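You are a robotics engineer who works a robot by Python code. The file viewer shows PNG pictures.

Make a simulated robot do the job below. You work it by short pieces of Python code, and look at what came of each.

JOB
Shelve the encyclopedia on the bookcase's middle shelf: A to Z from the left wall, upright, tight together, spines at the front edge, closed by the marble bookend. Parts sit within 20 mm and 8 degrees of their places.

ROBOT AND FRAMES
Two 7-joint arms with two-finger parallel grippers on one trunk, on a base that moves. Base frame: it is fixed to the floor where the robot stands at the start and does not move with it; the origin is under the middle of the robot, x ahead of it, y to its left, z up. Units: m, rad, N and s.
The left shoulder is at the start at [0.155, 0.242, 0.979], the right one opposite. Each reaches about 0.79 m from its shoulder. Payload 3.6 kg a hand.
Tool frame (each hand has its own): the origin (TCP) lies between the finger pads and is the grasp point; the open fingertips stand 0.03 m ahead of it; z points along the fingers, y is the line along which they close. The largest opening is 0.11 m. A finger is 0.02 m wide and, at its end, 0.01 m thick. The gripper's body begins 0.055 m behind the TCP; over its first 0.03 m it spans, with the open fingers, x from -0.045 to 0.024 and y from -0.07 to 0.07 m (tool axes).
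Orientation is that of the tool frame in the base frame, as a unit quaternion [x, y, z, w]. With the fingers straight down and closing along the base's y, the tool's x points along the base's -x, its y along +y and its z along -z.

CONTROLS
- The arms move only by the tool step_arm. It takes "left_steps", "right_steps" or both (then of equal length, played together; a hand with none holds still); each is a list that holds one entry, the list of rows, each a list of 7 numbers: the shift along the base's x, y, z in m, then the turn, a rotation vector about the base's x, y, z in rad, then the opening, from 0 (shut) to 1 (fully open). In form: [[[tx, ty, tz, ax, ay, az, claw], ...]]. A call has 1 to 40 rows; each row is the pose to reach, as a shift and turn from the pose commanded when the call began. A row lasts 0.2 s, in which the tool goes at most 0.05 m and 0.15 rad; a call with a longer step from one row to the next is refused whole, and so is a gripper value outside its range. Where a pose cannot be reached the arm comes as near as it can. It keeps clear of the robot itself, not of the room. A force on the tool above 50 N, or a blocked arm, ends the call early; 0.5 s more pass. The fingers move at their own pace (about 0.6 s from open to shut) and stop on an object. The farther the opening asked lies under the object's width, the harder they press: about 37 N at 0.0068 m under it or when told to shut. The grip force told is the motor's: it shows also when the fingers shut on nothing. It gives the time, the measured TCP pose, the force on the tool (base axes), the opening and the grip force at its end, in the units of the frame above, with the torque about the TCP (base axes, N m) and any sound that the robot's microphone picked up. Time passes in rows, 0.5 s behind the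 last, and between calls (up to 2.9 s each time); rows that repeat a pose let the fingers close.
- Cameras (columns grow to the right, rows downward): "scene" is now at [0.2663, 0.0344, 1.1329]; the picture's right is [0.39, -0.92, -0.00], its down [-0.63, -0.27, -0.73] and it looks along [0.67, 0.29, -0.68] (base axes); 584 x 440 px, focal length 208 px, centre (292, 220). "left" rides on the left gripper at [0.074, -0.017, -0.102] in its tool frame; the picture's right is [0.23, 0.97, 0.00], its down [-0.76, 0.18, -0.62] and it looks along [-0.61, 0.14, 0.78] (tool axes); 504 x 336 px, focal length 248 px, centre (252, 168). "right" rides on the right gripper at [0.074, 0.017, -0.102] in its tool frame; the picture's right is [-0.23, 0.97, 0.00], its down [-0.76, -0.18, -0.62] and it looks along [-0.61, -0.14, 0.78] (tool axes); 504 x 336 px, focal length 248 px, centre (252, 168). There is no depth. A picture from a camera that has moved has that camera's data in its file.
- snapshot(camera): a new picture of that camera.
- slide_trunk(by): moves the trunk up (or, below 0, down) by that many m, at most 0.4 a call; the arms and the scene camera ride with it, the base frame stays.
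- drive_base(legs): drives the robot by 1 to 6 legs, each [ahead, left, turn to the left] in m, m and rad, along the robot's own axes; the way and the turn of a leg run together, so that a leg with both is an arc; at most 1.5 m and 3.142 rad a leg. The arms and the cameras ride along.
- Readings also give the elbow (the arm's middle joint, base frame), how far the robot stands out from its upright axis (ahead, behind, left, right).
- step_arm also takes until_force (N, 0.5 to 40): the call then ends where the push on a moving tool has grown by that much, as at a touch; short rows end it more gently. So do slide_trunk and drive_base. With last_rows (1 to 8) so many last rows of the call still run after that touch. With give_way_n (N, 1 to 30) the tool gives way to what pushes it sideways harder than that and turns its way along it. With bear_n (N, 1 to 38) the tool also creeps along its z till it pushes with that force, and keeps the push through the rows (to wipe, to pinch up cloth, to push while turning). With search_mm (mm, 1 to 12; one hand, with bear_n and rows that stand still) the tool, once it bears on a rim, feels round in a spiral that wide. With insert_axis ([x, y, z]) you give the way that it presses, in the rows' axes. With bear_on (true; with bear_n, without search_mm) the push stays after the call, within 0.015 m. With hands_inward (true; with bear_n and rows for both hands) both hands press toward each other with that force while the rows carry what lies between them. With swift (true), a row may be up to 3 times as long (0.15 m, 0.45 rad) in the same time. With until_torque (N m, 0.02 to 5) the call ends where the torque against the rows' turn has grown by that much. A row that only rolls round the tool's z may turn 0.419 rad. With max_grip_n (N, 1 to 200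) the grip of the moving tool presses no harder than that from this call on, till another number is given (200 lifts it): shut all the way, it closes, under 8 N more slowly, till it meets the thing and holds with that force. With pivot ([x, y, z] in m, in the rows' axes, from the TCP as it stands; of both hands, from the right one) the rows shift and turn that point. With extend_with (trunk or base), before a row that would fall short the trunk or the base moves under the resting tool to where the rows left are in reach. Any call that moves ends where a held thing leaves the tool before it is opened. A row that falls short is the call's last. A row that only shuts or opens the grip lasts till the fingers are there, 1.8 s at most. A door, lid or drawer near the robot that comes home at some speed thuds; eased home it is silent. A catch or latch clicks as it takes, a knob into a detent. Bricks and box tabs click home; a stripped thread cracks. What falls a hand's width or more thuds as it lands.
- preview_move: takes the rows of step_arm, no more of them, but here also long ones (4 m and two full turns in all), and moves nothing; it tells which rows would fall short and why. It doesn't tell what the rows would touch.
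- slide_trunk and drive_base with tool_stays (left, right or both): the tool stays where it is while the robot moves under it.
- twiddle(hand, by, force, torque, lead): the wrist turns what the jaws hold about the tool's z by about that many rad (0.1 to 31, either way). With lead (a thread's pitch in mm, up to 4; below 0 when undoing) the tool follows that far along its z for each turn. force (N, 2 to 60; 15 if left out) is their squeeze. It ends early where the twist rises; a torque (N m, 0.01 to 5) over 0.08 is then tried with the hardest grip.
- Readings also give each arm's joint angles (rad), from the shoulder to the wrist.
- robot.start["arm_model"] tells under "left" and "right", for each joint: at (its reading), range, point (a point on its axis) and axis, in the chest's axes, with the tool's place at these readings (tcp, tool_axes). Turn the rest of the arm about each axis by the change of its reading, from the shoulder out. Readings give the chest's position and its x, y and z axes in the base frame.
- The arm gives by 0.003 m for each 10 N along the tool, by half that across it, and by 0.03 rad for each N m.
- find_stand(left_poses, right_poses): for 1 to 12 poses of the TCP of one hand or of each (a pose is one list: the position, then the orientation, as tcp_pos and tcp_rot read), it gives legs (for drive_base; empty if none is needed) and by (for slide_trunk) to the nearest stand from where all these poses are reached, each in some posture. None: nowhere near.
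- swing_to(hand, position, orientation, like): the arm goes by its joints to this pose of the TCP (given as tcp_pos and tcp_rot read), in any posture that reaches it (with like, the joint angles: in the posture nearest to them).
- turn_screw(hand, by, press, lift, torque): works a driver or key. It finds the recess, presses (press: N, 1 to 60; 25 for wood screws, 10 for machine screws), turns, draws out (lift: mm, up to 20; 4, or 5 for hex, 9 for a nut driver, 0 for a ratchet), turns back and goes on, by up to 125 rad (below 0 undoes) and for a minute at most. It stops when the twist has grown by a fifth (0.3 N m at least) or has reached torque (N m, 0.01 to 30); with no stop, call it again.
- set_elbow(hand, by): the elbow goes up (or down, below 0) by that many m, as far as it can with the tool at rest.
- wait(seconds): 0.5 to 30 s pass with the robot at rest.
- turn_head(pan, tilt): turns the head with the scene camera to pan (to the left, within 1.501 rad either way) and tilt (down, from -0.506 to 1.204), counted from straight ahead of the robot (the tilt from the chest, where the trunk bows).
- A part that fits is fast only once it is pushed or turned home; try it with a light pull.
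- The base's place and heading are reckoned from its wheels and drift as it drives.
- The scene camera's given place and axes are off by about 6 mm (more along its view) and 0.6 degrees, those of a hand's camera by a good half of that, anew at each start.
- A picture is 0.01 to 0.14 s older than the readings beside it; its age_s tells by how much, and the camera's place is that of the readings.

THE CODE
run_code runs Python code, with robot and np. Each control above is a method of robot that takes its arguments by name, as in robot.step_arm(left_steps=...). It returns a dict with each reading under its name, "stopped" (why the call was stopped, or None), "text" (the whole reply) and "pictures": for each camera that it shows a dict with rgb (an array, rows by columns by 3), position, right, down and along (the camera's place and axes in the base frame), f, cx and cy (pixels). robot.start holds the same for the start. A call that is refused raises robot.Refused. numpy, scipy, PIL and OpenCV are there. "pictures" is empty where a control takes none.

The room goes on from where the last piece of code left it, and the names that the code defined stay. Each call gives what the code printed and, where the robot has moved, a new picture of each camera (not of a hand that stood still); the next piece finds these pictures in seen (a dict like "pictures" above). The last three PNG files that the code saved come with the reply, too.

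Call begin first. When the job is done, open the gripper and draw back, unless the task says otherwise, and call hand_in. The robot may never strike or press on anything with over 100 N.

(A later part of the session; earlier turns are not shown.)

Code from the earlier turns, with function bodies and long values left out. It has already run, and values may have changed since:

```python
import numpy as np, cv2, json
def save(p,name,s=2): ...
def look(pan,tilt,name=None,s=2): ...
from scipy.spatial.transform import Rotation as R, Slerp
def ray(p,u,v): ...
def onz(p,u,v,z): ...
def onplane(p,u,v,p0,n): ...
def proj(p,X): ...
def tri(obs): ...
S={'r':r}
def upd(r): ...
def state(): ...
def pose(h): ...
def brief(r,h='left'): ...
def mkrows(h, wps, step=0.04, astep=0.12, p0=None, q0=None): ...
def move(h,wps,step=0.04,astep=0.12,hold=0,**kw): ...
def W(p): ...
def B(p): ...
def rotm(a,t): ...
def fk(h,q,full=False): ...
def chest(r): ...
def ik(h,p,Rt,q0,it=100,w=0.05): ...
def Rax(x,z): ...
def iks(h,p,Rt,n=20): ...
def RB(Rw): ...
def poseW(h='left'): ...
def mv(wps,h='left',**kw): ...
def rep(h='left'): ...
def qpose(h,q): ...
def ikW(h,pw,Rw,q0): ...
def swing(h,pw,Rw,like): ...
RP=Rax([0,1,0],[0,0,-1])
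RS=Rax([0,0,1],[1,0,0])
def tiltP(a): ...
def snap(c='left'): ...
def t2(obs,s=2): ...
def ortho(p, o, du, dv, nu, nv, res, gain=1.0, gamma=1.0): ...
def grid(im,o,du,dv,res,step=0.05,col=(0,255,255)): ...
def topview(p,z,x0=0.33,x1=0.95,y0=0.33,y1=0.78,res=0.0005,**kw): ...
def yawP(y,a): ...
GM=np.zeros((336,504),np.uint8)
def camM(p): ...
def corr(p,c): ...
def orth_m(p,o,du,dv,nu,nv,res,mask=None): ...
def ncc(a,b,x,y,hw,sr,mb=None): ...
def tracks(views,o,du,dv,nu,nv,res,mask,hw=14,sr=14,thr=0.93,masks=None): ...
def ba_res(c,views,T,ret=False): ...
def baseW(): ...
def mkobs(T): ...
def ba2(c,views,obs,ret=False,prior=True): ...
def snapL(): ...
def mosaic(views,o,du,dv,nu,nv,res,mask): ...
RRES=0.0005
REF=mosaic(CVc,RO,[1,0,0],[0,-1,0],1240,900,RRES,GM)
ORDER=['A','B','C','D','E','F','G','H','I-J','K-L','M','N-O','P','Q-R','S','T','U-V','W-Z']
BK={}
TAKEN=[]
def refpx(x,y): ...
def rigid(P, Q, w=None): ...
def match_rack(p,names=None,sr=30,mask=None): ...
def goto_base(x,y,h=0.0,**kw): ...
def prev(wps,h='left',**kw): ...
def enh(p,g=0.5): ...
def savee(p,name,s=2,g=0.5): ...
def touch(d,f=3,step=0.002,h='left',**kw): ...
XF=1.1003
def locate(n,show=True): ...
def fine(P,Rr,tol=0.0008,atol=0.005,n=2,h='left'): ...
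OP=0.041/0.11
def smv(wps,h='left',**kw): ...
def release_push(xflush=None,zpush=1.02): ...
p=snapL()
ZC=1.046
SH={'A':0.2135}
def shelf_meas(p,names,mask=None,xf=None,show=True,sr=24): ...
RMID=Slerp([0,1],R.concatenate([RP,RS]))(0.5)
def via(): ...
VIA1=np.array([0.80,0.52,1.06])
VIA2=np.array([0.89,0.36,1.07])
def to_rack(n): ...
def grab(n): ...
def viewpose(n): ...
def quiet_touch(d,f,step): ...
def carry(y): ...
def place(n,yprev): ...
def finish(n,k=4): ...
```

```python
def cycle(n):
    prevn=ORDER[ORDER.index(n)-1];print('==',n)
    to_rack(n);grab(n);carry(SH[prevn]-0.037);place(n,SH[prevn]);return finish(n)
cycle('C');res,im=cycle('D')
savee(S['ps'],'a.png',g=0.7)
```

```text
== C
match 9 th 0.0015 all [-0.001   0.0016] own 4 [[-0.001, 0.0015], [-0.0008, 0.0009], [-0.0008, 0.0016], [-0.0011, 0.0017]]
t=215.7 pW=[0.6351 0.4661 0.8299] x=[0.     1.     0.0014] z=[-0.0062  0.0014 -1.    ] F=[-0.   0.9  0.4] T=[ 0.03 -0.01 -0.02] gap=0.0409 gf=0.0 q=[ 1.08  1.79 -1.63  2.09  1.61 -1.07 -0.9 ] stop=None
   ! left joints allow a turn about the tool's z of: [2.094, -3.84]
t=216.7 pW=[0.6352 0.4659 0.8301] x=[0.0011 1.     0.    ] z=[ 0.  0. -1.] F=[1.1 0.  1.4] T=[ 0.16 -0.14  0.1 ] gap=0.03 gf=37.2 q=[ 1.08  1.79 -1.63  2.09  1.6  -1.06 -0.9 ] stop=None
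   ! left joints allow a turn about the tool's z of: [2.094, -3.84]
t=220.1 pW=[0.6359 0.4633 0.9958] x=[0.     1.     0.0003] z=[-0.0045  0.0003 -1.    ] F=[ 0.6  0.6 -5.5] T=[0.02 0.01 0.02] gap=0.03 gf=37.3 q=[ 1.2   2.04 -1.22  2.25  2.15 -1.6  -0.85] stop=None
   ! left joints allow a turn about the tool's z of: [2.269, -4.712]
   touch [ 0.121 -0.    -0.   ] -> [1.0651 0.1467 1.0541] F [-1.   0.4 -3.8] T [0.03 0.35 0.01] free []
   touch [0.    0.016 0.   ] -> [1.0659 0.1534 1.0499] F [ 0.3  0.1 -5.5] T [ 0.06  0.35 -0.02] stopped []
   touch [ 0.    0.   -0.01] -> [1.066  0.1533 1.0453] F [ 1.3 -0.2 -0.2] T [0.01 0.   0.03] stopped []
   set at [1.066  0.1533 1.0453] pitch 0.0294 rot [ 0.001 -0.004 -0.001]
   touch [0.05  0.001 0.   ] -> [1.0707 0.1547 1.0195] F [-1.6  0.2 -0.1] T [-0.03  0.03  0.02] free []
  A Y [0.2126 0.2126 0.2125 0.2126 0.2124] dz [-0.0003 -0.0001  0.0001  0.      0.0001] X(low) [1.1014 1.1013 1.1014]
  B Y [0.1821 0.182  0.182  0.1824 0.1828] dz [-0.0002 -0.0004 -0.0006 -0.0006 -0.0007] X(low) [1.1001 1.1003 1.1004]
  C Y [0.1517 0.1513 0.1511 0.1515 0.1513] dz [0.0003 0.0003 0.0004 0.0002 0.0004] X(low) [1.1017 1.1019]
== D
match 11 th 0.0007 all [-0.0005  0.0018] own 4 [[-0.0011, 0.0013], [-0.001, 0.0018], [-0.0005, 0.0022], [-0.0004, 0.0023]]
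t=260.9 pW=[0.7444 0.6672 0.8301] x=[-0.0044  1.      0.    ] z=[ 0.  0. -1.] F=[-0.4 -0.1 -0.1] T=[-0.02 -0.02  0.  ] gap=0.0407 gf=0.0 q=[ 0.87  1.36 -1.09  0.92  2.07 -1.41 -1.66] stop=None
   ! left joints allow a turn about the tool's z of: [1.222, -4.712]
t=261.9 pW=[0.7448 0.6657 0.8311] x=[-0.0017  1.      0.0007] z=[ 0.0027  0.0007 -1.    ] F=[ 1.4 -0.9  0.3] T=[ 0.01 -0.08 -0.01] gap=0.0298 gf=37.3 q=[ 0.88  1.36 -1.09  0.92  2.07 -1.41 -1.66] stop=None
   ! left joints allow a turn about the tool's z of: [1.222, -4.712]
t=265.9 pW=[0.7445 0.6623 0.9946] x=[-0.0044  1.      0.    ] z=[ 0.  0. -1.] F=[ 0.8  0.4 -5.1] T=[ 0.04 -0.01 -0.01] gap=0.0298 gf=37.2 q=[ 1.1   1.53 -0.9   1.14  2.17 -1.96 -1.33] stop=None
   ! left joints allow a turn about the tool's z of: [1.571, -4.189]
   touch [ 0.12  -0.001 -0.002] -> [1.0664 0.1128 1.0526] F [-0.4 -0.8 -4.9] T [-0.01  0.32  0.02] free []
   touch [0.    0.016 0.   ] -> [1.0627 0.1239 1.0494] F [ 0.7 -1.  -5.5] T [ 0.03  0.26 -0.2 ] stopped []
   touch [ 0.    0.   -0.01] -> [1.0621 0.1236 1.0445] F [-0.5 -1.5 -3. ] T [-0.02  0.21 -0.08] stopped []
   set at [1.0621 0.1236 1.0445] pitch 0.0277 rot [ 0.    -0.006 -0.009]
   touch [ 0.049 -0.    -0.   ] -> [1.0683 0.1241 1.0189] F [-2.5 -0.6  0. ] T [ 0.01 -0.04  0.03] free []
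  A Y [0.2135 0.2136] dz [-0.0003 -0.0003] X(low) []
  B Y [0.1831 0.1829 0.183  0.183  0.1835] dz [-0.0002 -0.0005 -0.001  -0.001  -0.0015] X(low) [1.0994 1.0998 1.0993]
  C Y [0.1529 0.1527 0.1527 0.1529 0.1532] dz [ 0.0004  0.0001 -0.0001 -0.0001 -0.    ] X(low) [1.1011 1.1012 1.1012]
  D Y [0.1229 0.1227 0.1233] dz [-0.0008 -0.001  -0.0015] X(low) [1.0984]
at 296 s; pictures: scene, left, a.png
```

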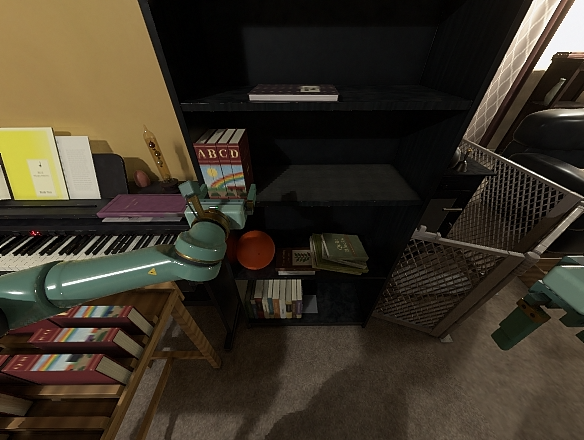

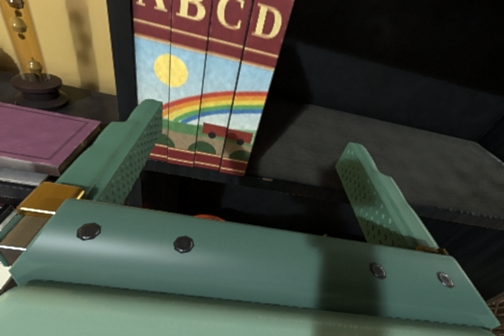

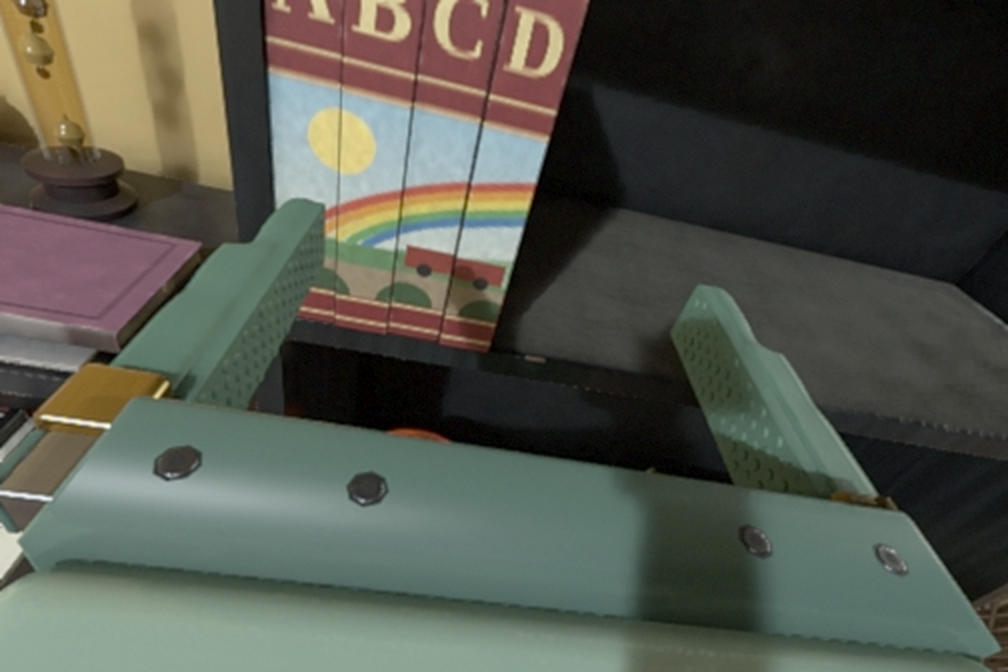

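```python
def finish(n,k=4):
    p,q=poseW();y=p[1]-0.0005
    mv([(None,None,0.044/0.11)],hold=1)
    mv([([p[0]-0.05,y,p[2]],None,None)],step=0.015)
    mv([([p[0]-0.05,y,1.02],RS,0.0)],hold=3)
    fine(np.array([XF-0.078,y,1.02]),RS,n=1)
    xt=XF-0.03+0.0008
    r=quiet_touch(np.array([xt,y,1.02])-poseW()[0],12,0.003)
    pe=poseW()[0]
    if pe[0]<xt-0.0012: r=quiet_touch([xt-pe[0],0,0],12,0.001);pe=poseW()[0]
    mv([(pe+[-0.04,0,0],None,None),([XF-0.13,y+0.015,1.07],RS,1.0)],step=0.025,hold=3)
    p=snapL();i=ORDER.index(n)
    res,im=shelf_meas(p,ORDER[max(0,i-k+1):i+1])
    if len(res[n]): SH[n]=float(np.median(res[n][:,1]))
    S['ps']=p;S['res']=res
    return res,im
cycle('E');res,im=cycle('F')
savee(S['ps'],'a.png',g=0.7)
```

```text
== E
match 7 th -0.004 all [-0.0011  0.0026] own 3 [[-0.0016, 0.002], [-0.0016, 0.0026], [-0.0021, 0.0031]]
t=305.5 pW=[0.7987 0.468  0.8308] x=[ 0.0028  1.     -0.0058] z=[ 0.0058 -0.0058 -1.    ] F=[-0.7  0.1  0.2] T=[0.02 0.02 0.  ] gap=0.0405 gf=0.0 q=[ 0.83  1.33 -1.02  1.6   1.8  -1.49 -0.89] stop=None
   ! left joints allow a turn about the tool's z of: [2.094, -3.84]
t=306.4 pW=[0.7989 0.468  0.8311] x=[ 0.0028  1.     -0.0048] z=[ 0.0041 -0.0048 -1.    ] F=[0.7 0.2 0.8] T=[0.04 0.05 0.02] gap=0.0299 gf=36.6 q=[ 0.83  1.32 -1.02  1.59  1.8  -1.49 -0.89] stop=None
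   ! left joints allow a turn about the tool's z of: [2.094, -3.84]
t=309.7 pW=[0.7978 0.4698 0.9944] x=[ 0.0028  1.     -0.0048] z=[ 0.0041 -0.0048 -1.    ] F=[ 0.2 -0.2 -5.3] T=[-0.    0.01  0.01] gap=0.0299 gf=37.3 q=[ 1.1   1.45 -0.88  1.74  2.19 -2.02 -0.63] stop=None
   ! left joints allow a turn about the tool's z of: [2.793, -3.665]
   touch [ 0.122 -0.    -0.001] -> [1.0655 0.0854 1.0528] F [ 0.9 -0.2 -5.7] T [ 0.04  0.33 -0.02] free []
   touch [0.    0.016 0.   ] -> [1.0644 0.0942 1.0494] F [ 0.2 -1.4 -5.8] T [ 0.03  0.32 -0.01] stopped []
   touch [ 0.    0.   -0.01] -> [1.0664 0.0939 1.0475] F [-1.7 -1.3 -0.8] T [-0.01  0.33  0.01] stopped []
   set at [1.0664 0.0939 1.0475] pitch 0.029 rot [ 0.001 -0.004 -0.004]
   touch [0.047 0.001 0.001] -> [1.0707 0.0938 1.0196] F [-2.9 -0.4  1.2] T [-0.03 -0.03 -0.03] free []
  B Y [0.1825 0.1824] dz [ 0.0002 -0.    ] X(low) []
  C Y [0.1522 0.152  0.1525 0.1524 0.1527] dz [0.0008 0.0005 0.0001 0.0004 0.0004] X(low) [1.1016 1.1019 1.1019]
  D Y [0.1234 0.1223 0.1225 0.1218 0.1225] dz [-0.0005 -0.0006 -0.0009 -0.0013 -0.0019] X(low) [1.0995 1.0992 1.0988]
  E Y [0.0926 0.093  0.0921 0.092  0.093 ] dz [0.0012 0.001  0.0013 0.0017 0.002 ] X(low) [1.1046 1.1046]
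== F
match 9 th 0.0001 all [-0.0012  0.0013] own 4 [[-0.0014, 0.0011], [-0.0011, 0.0014], [-0.0012, 0.0015], [-0.0012, 0.0016]]
t=349.2 pW=[0.5849 0.6669 0.8308] x=[-0.0017  1.      0.0017] z=[ 0.001   0.0017 -1.    ] F=[ 0.1 -0.2  0.3] T=[0.   0.04 0.03] gap=0.0407 gf=0.0 q=[ 1.34  1.82 -1.91  1.38  2.12 -1.06 -1.83] stop=None
   ! left joints allow a turn about the tool's z of: [1.222, -5.061]
t=350.4 pW=[0.5844 0.6666 0.8329] x=[-0.0017  1.      0.001 ] z=[-0.0017  0.001  -1.    ] F=[-1.4 -0.5  3.5] T=[-0.37  0.07 -0.04] gap=0.0295 gf=36.4 q=[ 1.34  1.82 -1.91  1.38  2.12 -1.06 -1.83] stop=None
   ! left joints allow a turn about the tool's z of: [1.222, -5.061]
t=353.6 pW=[0.586  0.6675 0.9952] x=[-0.0017  1.      0.001 ] z=[-0.0017  0.001  -1.    ] F=[-0.1  0.8 -6.7] T=[ 0.02 -0.01 -0.02] gap=0.0295 gf=36.7 q=[ 1.3   2.03 -1.39  1.53  2.26 -1.65 -1.58] stop=None
   ! left joints allow a turn about the tool's z of: [1.571, -5.236]
   touch [ 0.121 -0.001 -0.   ] -> [1.065  0.0561 1.0543] F [ 0.2  0.2 -5.3] T [ 0.01  0.34 -0.05] free []
   touch [0.    0.016 0.   ] -> [1.0664 0.0636 1.0508] F [-0.6  0.  -5.2] T [-0.03  0.31 -0.12] stopped []
   touch [ 0.    0.   -0.01] -> [1.0662 0.062  1.0454] F [-0.7 -0.7  0.1] T [-0.02  0.16 -0.01] stopped []
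   set at [1.0662 0.062  1.0454] pitch 0.0306 rot [-0.001 -0.009 -0.001]
   touch [ 0.049  0.    -0.   ] -> [1.0677 0.0618 1.021 ] F [-2. -1.  1.] T [ 0.03 -0.05 -0.02] free []
   touch [0.003 0.    0.   ] -> [1.0742 0.0634 1.021 ] F [-2.7  0.7  0.1] T [-0.05 -0.01  0.02] free []
  C Y [0.153  0.1528] dz [0.0006 0.0005] X(low) []
  D Y [0.1245 0.1237 0.1237 0.1232 0.1232] dz [-0.0006 -0.0005 -0.0008 -0.0012 -0.0017] X(low) [1.0997 1.0995 1.0991]
  E Y [0.0937 0.0932 0.0932] dz [0.0009 0.0014 0.0018] X(low) [1.1048]
  F Y [0.0644 0.0643 0.0637 0.0638 0.0642] dz [0.0005 0.0007 0.0009 0.0011 0.0013] X(low) [1.1034 1.1031]
at 385 s; pictures: scene, left, a.png
```

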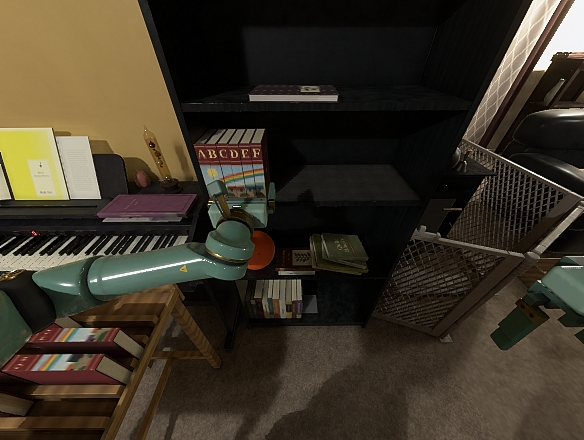

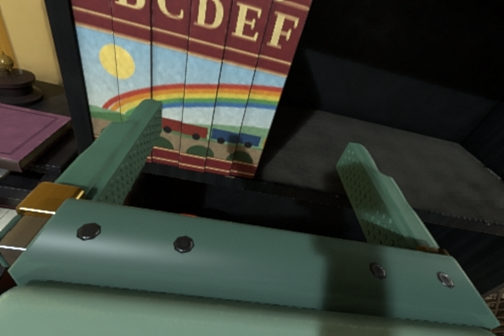

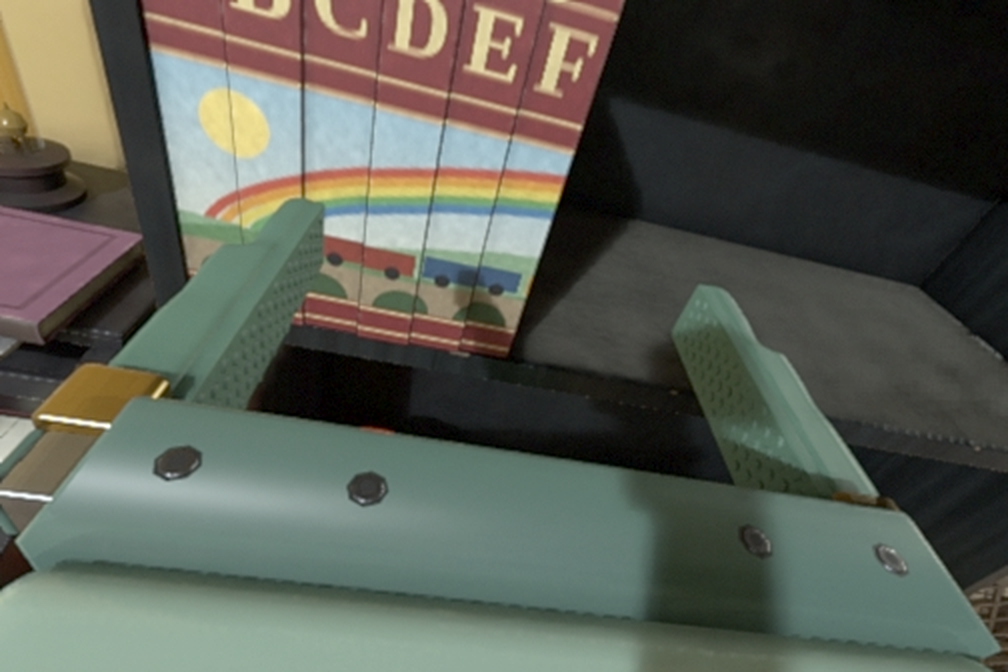

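```python
goto_base(0.26,-0.03)
Pa=look(-1.0,0.9,'a.png')
Pr=snap('right');save(Pr,'b.png')
robot.turn_head(pan=0.0,tilt=0.7);state();rep('right')
```

```text
base [ 0.2554 -0.027   0.006 ] None
{'position': array([ 0.289 , -0.2634,  1.329 ]), 'right': array([-0.9965, -0.0832,  0.0003]), 'down': array([-0.0654,  0.7805, -0.6217]), 'along': array([ 0.0515, -0.6196, -0.7833]), 'f': np.float64(207.5), 'cx': np.float64(292.0), 'cy': np.float64(220.0), 'age_s': np.float64(0.04), 'rgb': (440, 584, 3)}
t=390.6 pW=[ 0.5441 -0.3751  1.0512] x=[-0.9965 -0.0058  0.0838] z=[-0.0838 -0.0028 -0.9965] F=[-0.4 -1.  -0.4] T=[-0.01 -0.02  0.02] gap=0.1098 gf=0.0 q=[ 2.25  1.57 -1.86  2.46 -2.1   2.22 -3.01] stop=None
at 391 s; pictures: scene, right, left, a.png, b.png
```

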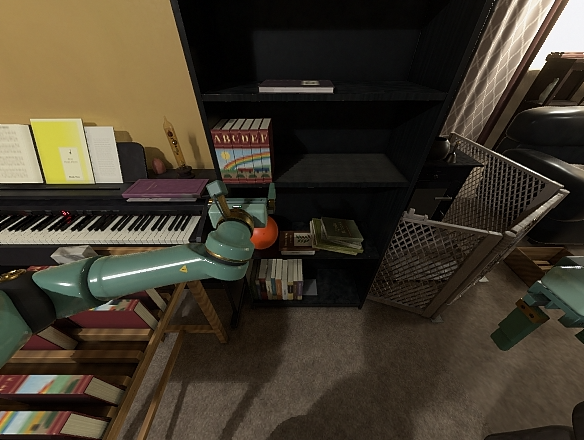

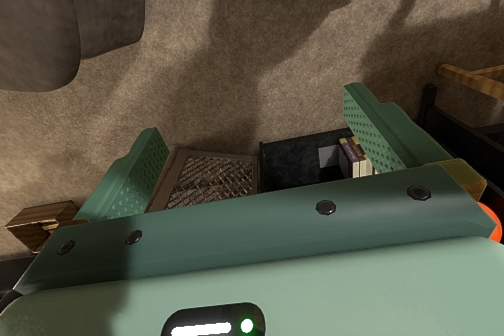

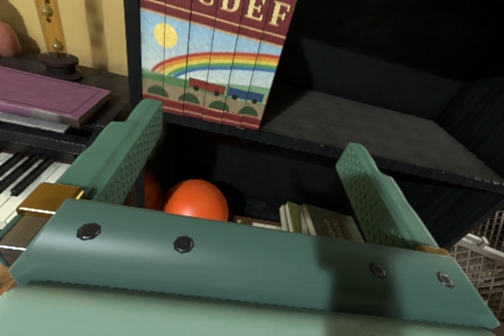

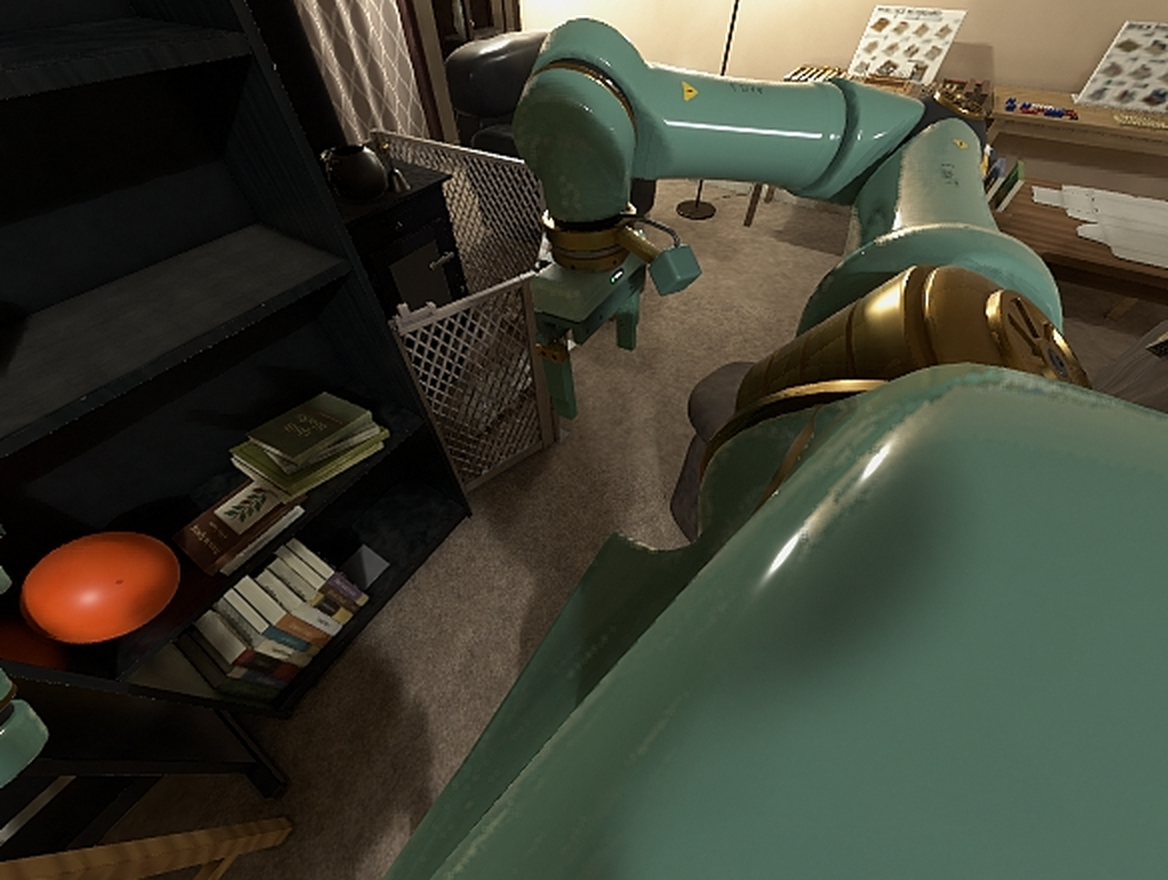

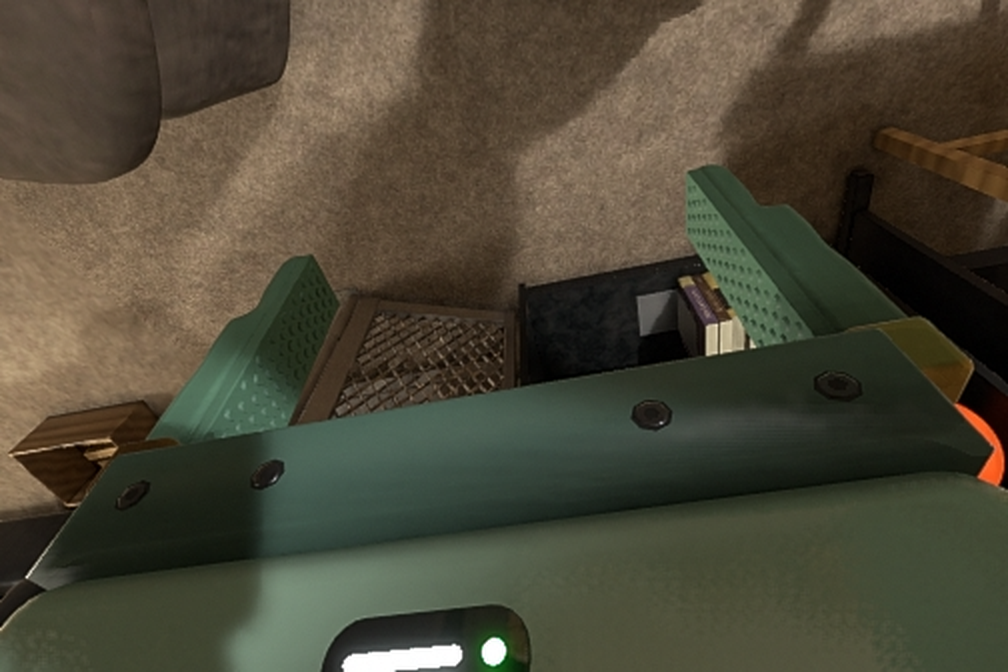

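```python
t2([(Pr,283,80),(Pa,672,505)])
for z in (0.2,0.45,0.65): print(z,W(onz(Pr,283/2,80/2,z)),W(onz(Pr,290/2,0,z)),W(onz(Pr,150/2,155/2,z)))
print('gate',W(onz(Pa,565/2,435/2,0)),W(onz(Pa,470/2,492/2,0)))
def vias():
    b=baseW();o=np.array([b[0]-0.381,b[1]+0.033,0]);return VIA1+o,VIA2+o,o
def to_rack(n):
    P,Rr=viewpose(n);v1,v2,o=vias()
    if poseW()[0][1]<0.1+o[1]: smv([(np.array([0.94,0.12,1.07])+o,RS,1.0)])
    smv([(v2,RMID,1.0),(v1,RP,1.0),(P,Rr,1.0)],step=0.045,astep=0.14,hold=2)
def carry_out(yrel):
    v1,v2,o=vias()
    smv([(v1,RP,None),(v2,RMID,None),(np.array([0.92,0.12,1.065])+o,RS,None),([0.91+o[0],yrel+baseW()[1],1.065],RS,None)],step=0.035,astep=0.1,hold=1)
to_rack('G');grab('G')
carry_out(0.06);rep()
goto_base(0.39,-0.03);rep()
smv([([0.945,SH['F']-0.037,1.06],RS,None)],hold=2)
p=snapL();save(p,'a.png')
```

```text
[ 0.4989 -0.7774  0.2046] [array([0., 0.]), array([ 0., -0.])]
0.2 [ 0.4988 -0.7796  0.2   ] [ 0.3951 -0.7145  0.2   ] [ 0.5599 -1.088   0.2   ]
0.45 [ 0.4937 -0.6698  0.45  ] [ 0.417  -0.6217  0.45  ] [ 0.5389 -0.8977  0.45  ]
0.65 [ 0.4896 -0.582   0.65  ] [ 0.4346 -0.5474  0.65  ] [ 0.5221 -0.7456  0.65  ]
gate [ 1.0339 -0.9593  0.    ] [ 1.1746 -0.5419  0.    ]
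match 12 th 0.0001 all [0.     0.0003] own 3 [[-0.0002, 0.0004], [0.0001, 0.0004], [0.0001, 0.0003]]
t=401.8 pW=[0.4774 0.4704 0.8312] x=[-0.0017  1.     -0.001 ] z=[ 0.0017 -0.001  -1.    ] F=[1.1 0.8 0. ] T=[-0.02 -0.01  0.01] gap=0.0411 gf=0.1 q=[ 1.12  1.88 -1.74  2.14  1.54 -1.   -0.95] stop=None
   ! left joints allow a turn about the tool's z of: [1.92, -3.84]
t=403.2 pW=[0.4771 0.4705 0.8327] x=[-0.0017  1.     -0.001 ] z=[ 0.0017 -0.001  -1.    ] F=[-0.3 -0.3  1.4] T=[-0.26  0.11 -0.06] gap=0.0296 gf=36.5 q=[ 1.12  1.88 -1.74  2.15  1.54 -1.   -0.95] stop=None
   ! left joints allow a turn about the tool's z of: [1.92, -3.84]
t=406.6 pW=[0.4747 0.4688 0.9947] x=[-0.0017  1.     -0.001 ] z=[ 0.0017 -0.001  -1.    ] F=[ 0.1  0.9 -4.9] T=[ 0.03 -0.04  0.  ] gap=0.0296 gf=36.8 q=[ 1.18  2.17 -1.28  2.32  2.12 -1.49 -0.97] stop=None
   ! left joints allow a turn about the tool's z of: [2.793, -4.712]
t=413.6 pW=[0.7851 0.0342 1.0672] x=[ 0.0021 -0.0024  1.    ] z=[ 1.     -0.0014 -0.0021] F=[ 0.4 -0.  -5.2] T=[-0.02  0.31  0.  ] gap=0.0296 gf=37.5 q=[ 1.01  0.41 -1.27  2.13  0.03 -1.85 -1.29] stop=None
   ! left joints allow a turn about the tool's z of: [3.316, -2.967]
base [ 0.3903 -0.0362 -0.004 ] None
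t=416.0 pW=[0.9181 0.0266 1.0673] x=[ 0.0041 -0.0048  1.    ] z=[ 1.     -0.0072 -0.0041] F=[ 0.4  0.5 -5.7] T=[-0.01  0.34 -0.02] gap=0.0296 gf=36.5 q=[ 1.01  0.41 -1.27  2.13  0.03 -1.86 -1.29] stop=None
at 417 s; pictures: scene, right, left, a.png
```

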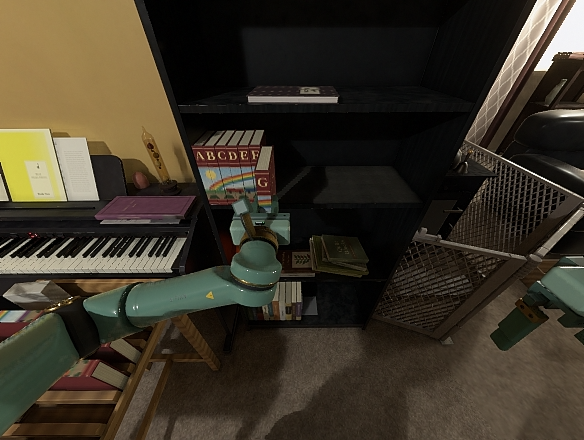

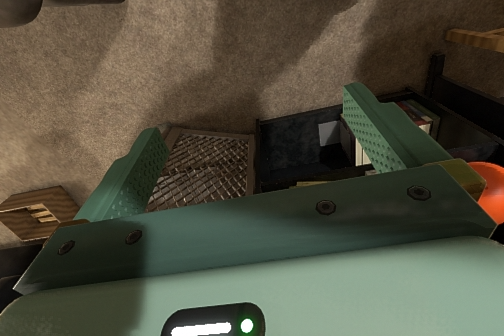

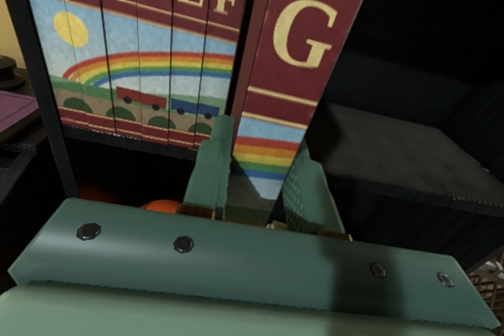

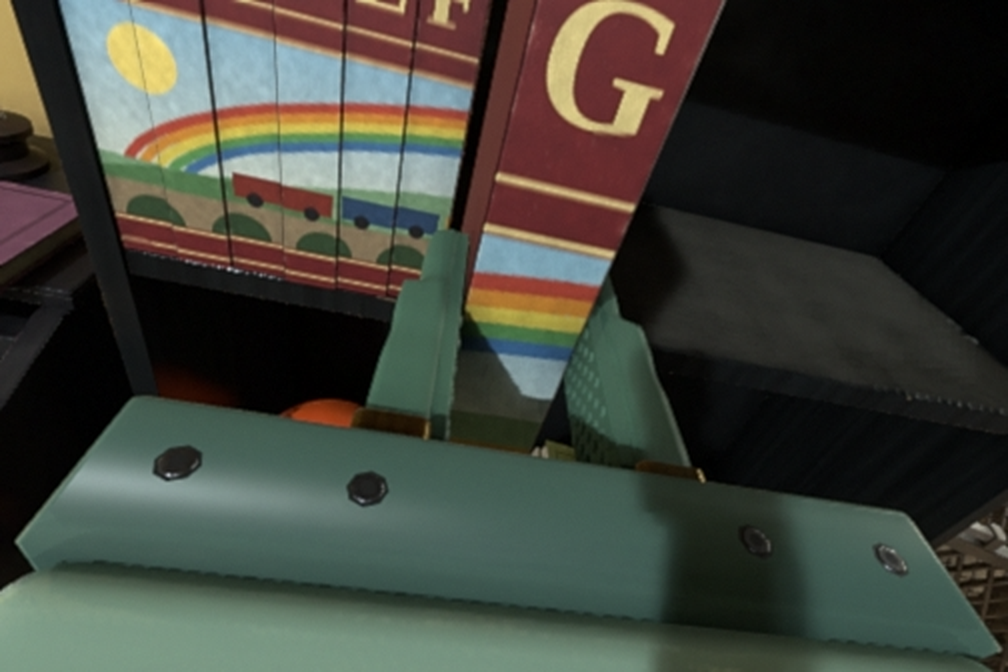

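```python
HM=np.zeros((336,504),np.uint8)
cv2.fillPoly(HM,[np.array([(0,0),(247,0),(228,112),(212,114),(198,140),(176,204),(65,196),(0,265)])],255)
SX={}
def store(res):
    for n,a in res.items():
        if len(a):
            lo=a[a[:,0]<0]
            if len(lo)>=2 and n not in SX: SX[n]=float(np.median(lo[:,3]))-XF
store(S['res']);SX.update(A=0.001,B=0.0,C=0.001,D=-0.001,E=0.0043);print(SX)
def register(n,apply=True):
    global XF
    p=snapL();i=ORDER.index(n)
    names=ORDER[max(0,i-5):i]
    res,im=shelf_meas(p,names,mask=HM,show=False)
    dY=[];dX=[]
    for m,a in res.items():
        if len(a)==0: continue
        lo=a[a[:,0]<0]
        if len(lo):
            dY.append(np.median(lo[:,4])-SH[m])
            if m in SX: dX.append(np.median(lo[:,3])-XF-SX[m])
    print('   register dX',np.round(dX,4),'dY',np.round(dY,4))
    assert len(dX)>=2 and len(dY)>=2
    dx,dy=float(np.median(dX[-3:])),float(np.median(dY[-3:]))
    assert abs(dx)<0.012 and abs(dy)<0.012
    if apply:
        XF+=dx
        for m in SH: SH[m]+=dy
    return dx,dy
print(register('G',False))
```

```text
{'D': -0.001, 'F': 0.0029539764888721898, 'A': 0.001, 'B': 0.0, 'C': 0.001, 'E': 0.0043}
   register dX [0.0022 0.0029 0.0023 0.0031 0.0023] dY [ 0.0014  0.0029  0.0008  0.002  -0.    ]
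(0.002303469176368699, 0.0007991070500812658)
at 417 s; pictures: none, as the robot has not moved
```

```python
def finish(n,k=5,edge=True):
    global XF
    p,q=poseW();y=p[1]-0.0005
    mv([(None,None,0.044/0.11)],hold=1)
    mv([([p[0]-0.05,y,p[2]],None,None)],step=0.015)
    if edge:
        smv([([p[0]-0.05,y-0.04,0.941],RS,0.0),([XF-0.042,y-0.04,0.941],RS,0.0)],hold=1)
        r=quiet_touch([0.022,0,0],3,0.0015);assert r['stopped']
        xe=poseW()[0][0]+0.03;print('   edge',round(xe,4),'was',round(XF,4));assert abs(xe-XF)<0.007
        XF=float(xe)
        smv([([XF-0.086,y-0.04,0.941],RS,0.0),([XF-0.086,y,1.02],RS,0.0)],hold=1)
    else: mv([([p[0]-0.05,y,1.02],RS,0.0)],hold=3)
    fine(np.array([XF-0.078,y,1.02]),RS,n=1)
    xt=XF-0.03+0.001
    r=quiet_touch(np.array([xt,y,1.02])-poseW()[0],12,0.003)
    pe=poseW()[0]
    if pe[0]<xt-0.0035: r=quiet_touch([xt-pe[0]-0.002,0,0],12,0.001);pe=poseW()[0]
    mv([(pe+[-0.04,0,0],None,None),([XF-0.13,y+0.005,1.07],RS,1.0)],step=0.025,hold=3)
    p=snapL();i=ORDER.index(n)
    res,im=shelf_meas(p,ORDER[max(0,i-k+1):i+1],show=False)
    for m,a in res.items():
        if len(a):
            SH[m]=float(np.median(a[:,1]));lo=a[a[:,0]<0]
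            if len(lo)>=2: SX[m]=float(np.median(lo[:,3]))-XF
            print('  ',m,'Y',round(SH[m],4),'ideal',round(0.2135-0.03*ORDER.index(m),4),'lean',round(np.polyfit(a[:,0],a[:,1],1)[0],3) if len(a)>2 else None,'X-XF',round(SX.get(m,np.nan),4))
    S['ps']=p;S['res']=res
    return res,im
register('G')
place('G',SH['F']);res,im=finish('G')
savee(S['ps'],'a.png',g=0.7)
```

```text
register dX [0.0022 0.0029 0.0023 0.0031 0.0023] dY [ 0.0014  0.0029  0.0008  0.002  -0.    ]
   touch [ 0.122 -0.001 -0.   ] -> [1.0688 0.0287 1.0561] F [-0.5 -0.1 -5.2] T [ 0.02  0.32 -0.03] free []
   touch [0.    0.016 0.   ] -> [1.0659 0.0304 1.0507] F [-0.   0.2  1.1] T [ 0.12  0.14 -0.03] stopped []
   touch [ 0.    0.   -0.01] -> [1.0656 0.03   1.0505] F [-0.3  0.6  0.5] T [ 0.02  0.13 -0.02] stopped []
   set at [1.0656 0.03   1.0505] pitch 0.035 rot [ 0.    -0.007 -0.003]
   touch [0.022 0.    0.   ] -> [ 1.0719 -0.0111  0.9425] F [-1.7  0.8  0.9] T [-0.03 -0.01 -0.02] stopped []
   edge 1.1019 was 1.1026
   touch [ 0.049 -0.001 -0.   ] -> [1.0714 0.0289 1.022 ] F [-2.5  0.4  1.4] T [-0.02 -0.05  0.03] free []
   C Y 0.1526 ideal 0.1535 lean None X-XF 0.001
   D Y 0.1241 ideal 0.1235 lean None X-XF -0.001
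   E Y 0.0931 ideal 0.0935 lean 0.003 X-XF 0.0047
   F Y 0.0632 ideal 0.0635 lean -0.001 X-XF 0.0031
   G Y 0.0292 ideal 0.0335 lean 0.001 X-XF nan
at 441 s; pictures: scene, left, a.png
```

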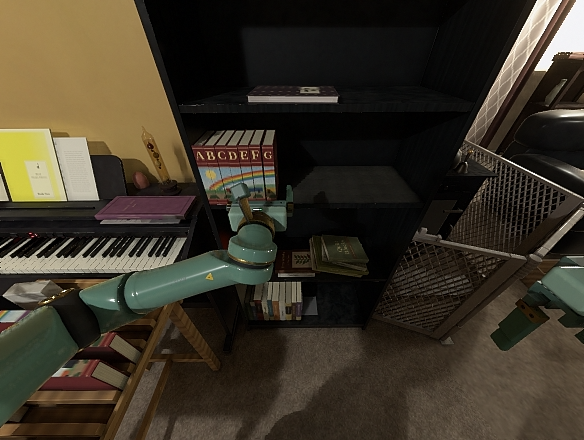

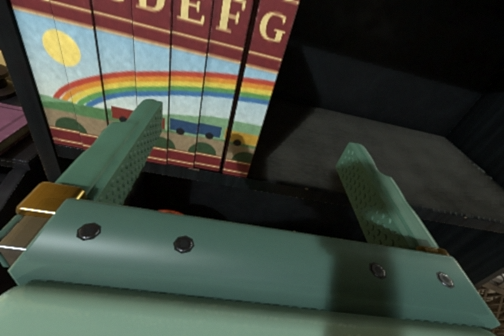

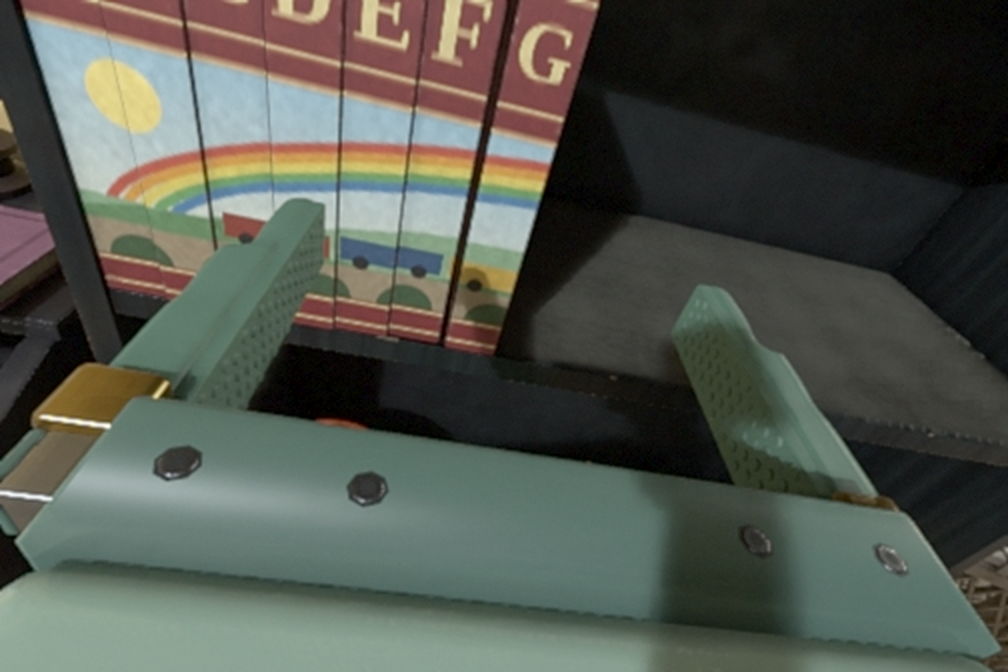

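```python
def survey(n,k=5):
    p=snapL();i=ORDER.index(n)
    res,im=shelf_meas(p,ORDER[max(0,i-k+1):i+1],show=False)
    for m,a in res.items():
        if len(a):
            SH[m]=float(np.median(a[:,1]));lo=a[a[:,0]<0]
            if len(lo)>=2: SX[m]=float(np.median(lo[:,3]))-XF
            print('  ',m,'Y',round(SH[m],4),'ideal',round(0.2135-0.03*ORDER.index(m),4),'lean',round(np.polyfit(a[:,0],a[:,1],1)[0],3) if len(a)>2 else None,'X-XF',round(SX.get(m,np.nan),4))
    S['ps']=p;S['res']=res
def squeeze(n,f=8,z=0.98):
    y=SH[n]-0.015-0.0145-0.007
    smv([([XF-0.06,y,z+0.005],RS,0.0)],hold=3);fine(np.array([XF-0.05,y,z]),RS,n=1)
    r=quiet_touch(np.array([XF+0.04,y,z])-poseW()[0],4,0.005);assert not r['stopped']
    r=quiet_touch([0,0.022,0],f,0.001)
    p=poseW()[0]
    mv([(p+[0,-0.008,0],None,None)],hold=1)
    mv([([XF-0.06,p[1]-0.008,z],None,None)],step=0.015)
    smv([([XF-0.13,SH[n]+0.01,1.07],RS,1.0)],step=0.025,hold=3)
    survey(n)
squeeze('G')
savee(S['ps'],'a.png',g=0.7)
```

```text
touch [ 0.088 -0.001 -0.001] -> [ 1.1429 -0.009   0.981 ] F [ 0.  -0.4  0.1] T [-0.03 -0.01  0.02] free []
   touch [0.    0.022 0.   ] -> [1.1408 0.0042 0.9803] F [ 0.5 -3.8  1.2] T [-0.01 -0.02  0.03] stopped []
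   C Y 0.1526 ideal 0.1535 lean None X-XF 0.001
   D Y 0.1245 ideal 0.1235 lean None X-XF -0.001
   E Y 0.0932 ideal 0.0935 lean -0.003 X-XF 0.0061
   F Y 0.0636 ideal 0.0635 lean 0.002 X-XF 0.0044
   G Y 0.0333 ideal 0.0335 lean 0.003 X-XF nan
at 455 s; pictures: scene, left, a.png
```

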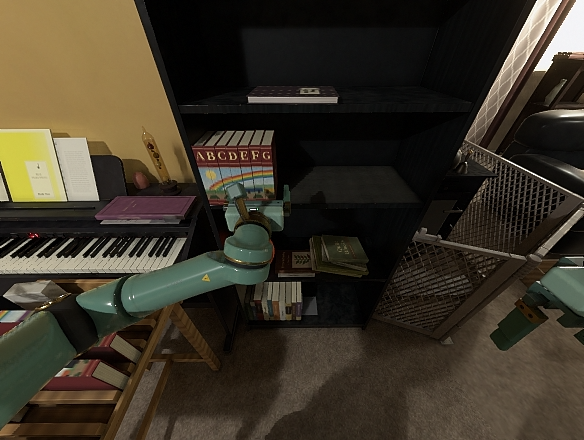

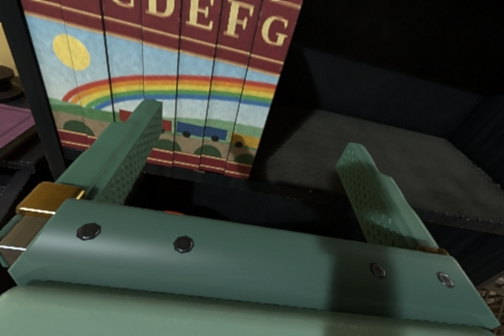

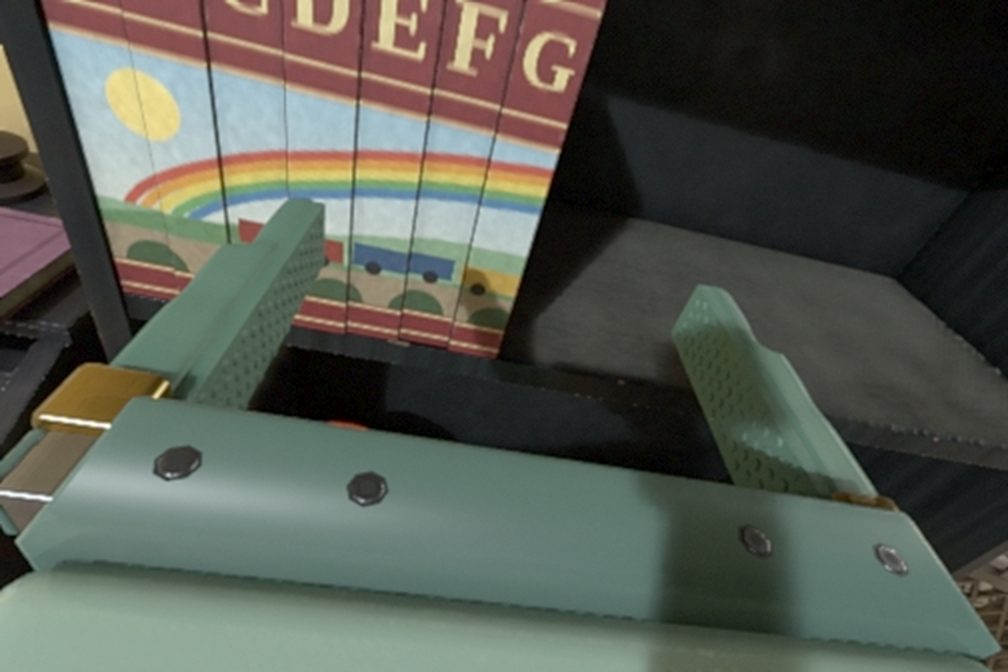

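```python
def place(n,yprev):
    y=yprev-0.037;xi=XF-0.0355;zr=ZC+float(S['gp'][0][1]-S['xy'][1])
    fine(np.array([xi-0.12,y,zr+0.009]),RS,n=1)
    assert -7.5<S['r']['left_wrist_force'][2]<-3
    r=quiet_touch(np.array([xi,y,zr+0.009])-poseW()[0],4,0.005);assert not r['stopped']
    fine(np.array([xi,y,zr+0.005]),RS,n=2)
    r=quiet_touch([0,0.016,0],3,0.001);assert r['stopped']
    r=quiet_touch([0,0,-0.012],4.5,0.0008);assert r['stopped']
    p,q=poseW();print('   set at',p,'zr',round(zr,4),'pitch',round(yprev-p[1],4),'rot',(q*RS.inv()).as_rotvec().round(3))
    assert abs(yprev-p[1]-0.031)<0.006 and abs(p[2]-zr)<0.005
    SH[n]=p[1]
def grab(n):
    p,dd,th,da=locate(n);S['pv']=p
    assert dd is not None and np.linalg.norm(dd-da)<0.003 and abs(th)<0.03,(dd,da,th)
    xy=BK[n]+dd;S['xy']=xy
    smv([([*xy,0.885],RP,OP)],hold=2);fine(np.r_[xy,0.88],RP)
    r=quiet_touch(np.r_[xy,0.831]-poseW()[0],4,0.004)
    assert not r['stopped']
    mv([(None,None,0.0)],hold=2)
    assert 0.027<S['r']['left_finger_gap']<0.033
    S['gp']=poseW();S['G0']=snapL();p0=S['gp'][0]
    r=mv([(p0+[0,0,0.03],None,None)],step=0.008,until_force=20);assert not r['stopped']
    smv([(np.r_[p0[:2],0.995],None,None)],step=0.025);rep()
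    assert -7.5<S['r']['left_wrist_force'][2]<-3
    TAKEN.append(n)
def near_base(x,y,h=0.0):
    b=baseW()
    if abs(b[0]-x)>0.02 or abs(b[1]-y)>0.02 or abs(b[2]-h)>0.03:
        r=goto_base(x,y,h);assert not r['stopped'];return True
    return False
def pick_stand(n):
    return float(np.clip(BK[n][0]-(0.22 if BK[n][1]<0.6 else 0.18),0.13,0.39))
def cycle(n):
    prevn=ORDER[ORDER.index(n)-1];print('==',n)
    moved=near_base(pick_stand(n),-0.03)
    to_rack(n);grab(n)
    y=SH[prevn]-0.037
    carry_out(y+0.03);moved=near_base(0.39,-0.03) or moved
    smv([([XF-0.157,y,1.06],RS,None)],hold=2)
    register(n)
    place(n,SH[prevn]);finish(n,edge=moved)
    if SH[prevn]-SH[n]>0.0315: squeeze(n)
cycle('H');cycle('I-J')
savee(S['ps'],'a.png',g=0.7)
```

```text
== H
match 10 th 0.002 all [-0.001   0.0021] own 4 [[-0.0012, 0.0018], [-0.0009, 0.002], [-0.0005, 0.0024], [-0.0005, 0.0025]]
   touch [-0.    0.   -0.05] -> [0.6373 0.6679 0.8311] F [ 0.3 -0.4 -0.7] T [ 0.01 -0.03  0.01] free []
t=471.7 pW=[0.6355 0.6721 0.9968] x=[0.0011 1.     0.0062] z=[ 0.0014  0.0062 -1.    ] F=[ 0.3  0.7 -5.1] T=[-0.02 -0.03 -0.03] gap=0.0298 gf=37.4 q=[ 0.92  1.96 -1.14  1.42  2.35 -1.53 -1.64] stop=None
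   ! left joints allow a turn about the tool's z of: [1.396, -5.061]
   register dX [-0.0005 -0.0014 -0.0023 -0.0029] dY [ 0.0005 -0.0016  0.0011  0.0002  0.0008]
   touch [ 0.121 -0.002 -0.   ] -> [ 1.0654 -0.0056  1.055 ] F [-0.3 -0.9 -5.4] T [0.01 0.3  0.  ] free []
   touch [0.    0.016 0.   ] -> [1.0623 0.0036 1.0508] F [ 0.9 -1.5 -5.4] T [ 0.02  0.3  -0.28] stopped []
   touch [ 0.     0.    -0.012] -> [1.0625 0.0038 1.0478] F [-1.6 -2.3 -1.3] T [ 0.02  0.01 -0.07] stopped []
   set at [1.0625 0.0038 1.0478] zr 1.0464 pitch 0.0302 rot [ 0.    -0.012 -0.007]
   touch [ 0.048  0.001 -0.001] -> [1.0695 0.0048 1.0212] F [-2.2  0.1  1.4] T [ 0.02 -0.04  0.  ] free []
   D Y 0.1241 ideal 0.1235 lean None X-XF -0.001
   E Y 0.0932 ideal 0.0935 lean None X-XF 0.0061
   F Y 0.0634 ideal 0.0635 lean 0.0 X-XF 0.0029
   G Y 0.0339 ideal 0.0335 lean -0.004 X-XF -0.0007
   H Y 0.0026 ideal 0.0035 lean 0.008 X-XF nan
== I-J
base [ 0.189  -0.0281  0.007 ] None
match 4 th -0.0001 all [-0.0004 -0.0013] own 1 [[0.0003, -0.001]]
   touch [ 0.001 -0.    -0.049] -> [0.3701 0.6638 0.8306] F [-0.2  0.6 -0.5] T [-0.01 -0.    0.  ] free []
t=522.2 pW=[0.3698 0.6626 0.9927] x=[ 0.0011  1.     -0.0089] z=[-0.0007 -0.0089 -1.    ] F=[ 0.5  1.6 -6.3] T=[ 0.    0.   -0.01] gap=0.0297 gf=36.8 q=[ 0.99  2.14 -1.34  1.59  2.36 -1.4  -1.76] stop=None
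   ! left joints allow a turn about the tool's z of: [1.396, -5.236]
base [ 0.3881 -0.0307  0.004 ] None
   register dX [0.0024 0.0012 0.0026 0.0029] dY [0.0017 0.0045 0.0033 0.003  0.0039]
   touch [ 0.12   0.    -0.001] -> [ 1.0663 -0.0297  1.053 ] F [-0.   0.1 -5. ] T [-0.   0.3  0. ] free []
   touch [0.    0.016 0.   ] -> [ 1.0626 -0.0226  1.0528] F [-0.6 -3.6 -4.1] T [-0.07  0.32 -0.09] stopped []
   touch [ 0.     0.    -0.012] -> [ 1.0626 -0.0237  1.0448] F [ 0.  -0.2 -3.9] T [ 0.01  0.24 -0.06] stopped []
   set at [ 1.0626 -0.0237  1.0448] zr 1.0455 pitch 0.0296 rot [ 0.001 -0.004 -0.001]
   touch [0.022 0.    0.   ] -> [ 1.0741 -0.0655  0.9409] F [-1.  -0.3  0.2] T [-0.01 -0.    0.02] stopped []
   edge 1.1041 was 1.1022
   touch [ 0.049 -0.     0.001] -> [ 1.0747 -0.0262  1.0179] F [-1.5  0.1  1. ] T [-0.   -0.04 -0.03] free []
   E Y 0.0973 ideal 0.0935 lean None X-XF 0.0061
   F Y 0.067 ideal 0.0635 lean None X-XF 0.0029
   G Y 0.038 ideal 0.0335 lean 0.001 X-XF -0.0009
   H Y 0.0068 ideal 0.0035 lean -0.004 X-XF -0.002
   I-J Y -0.0241 ideal -0.0265 lean 0.012 X-XF nan
at 563 s; pictures: scene, left, a.png
```

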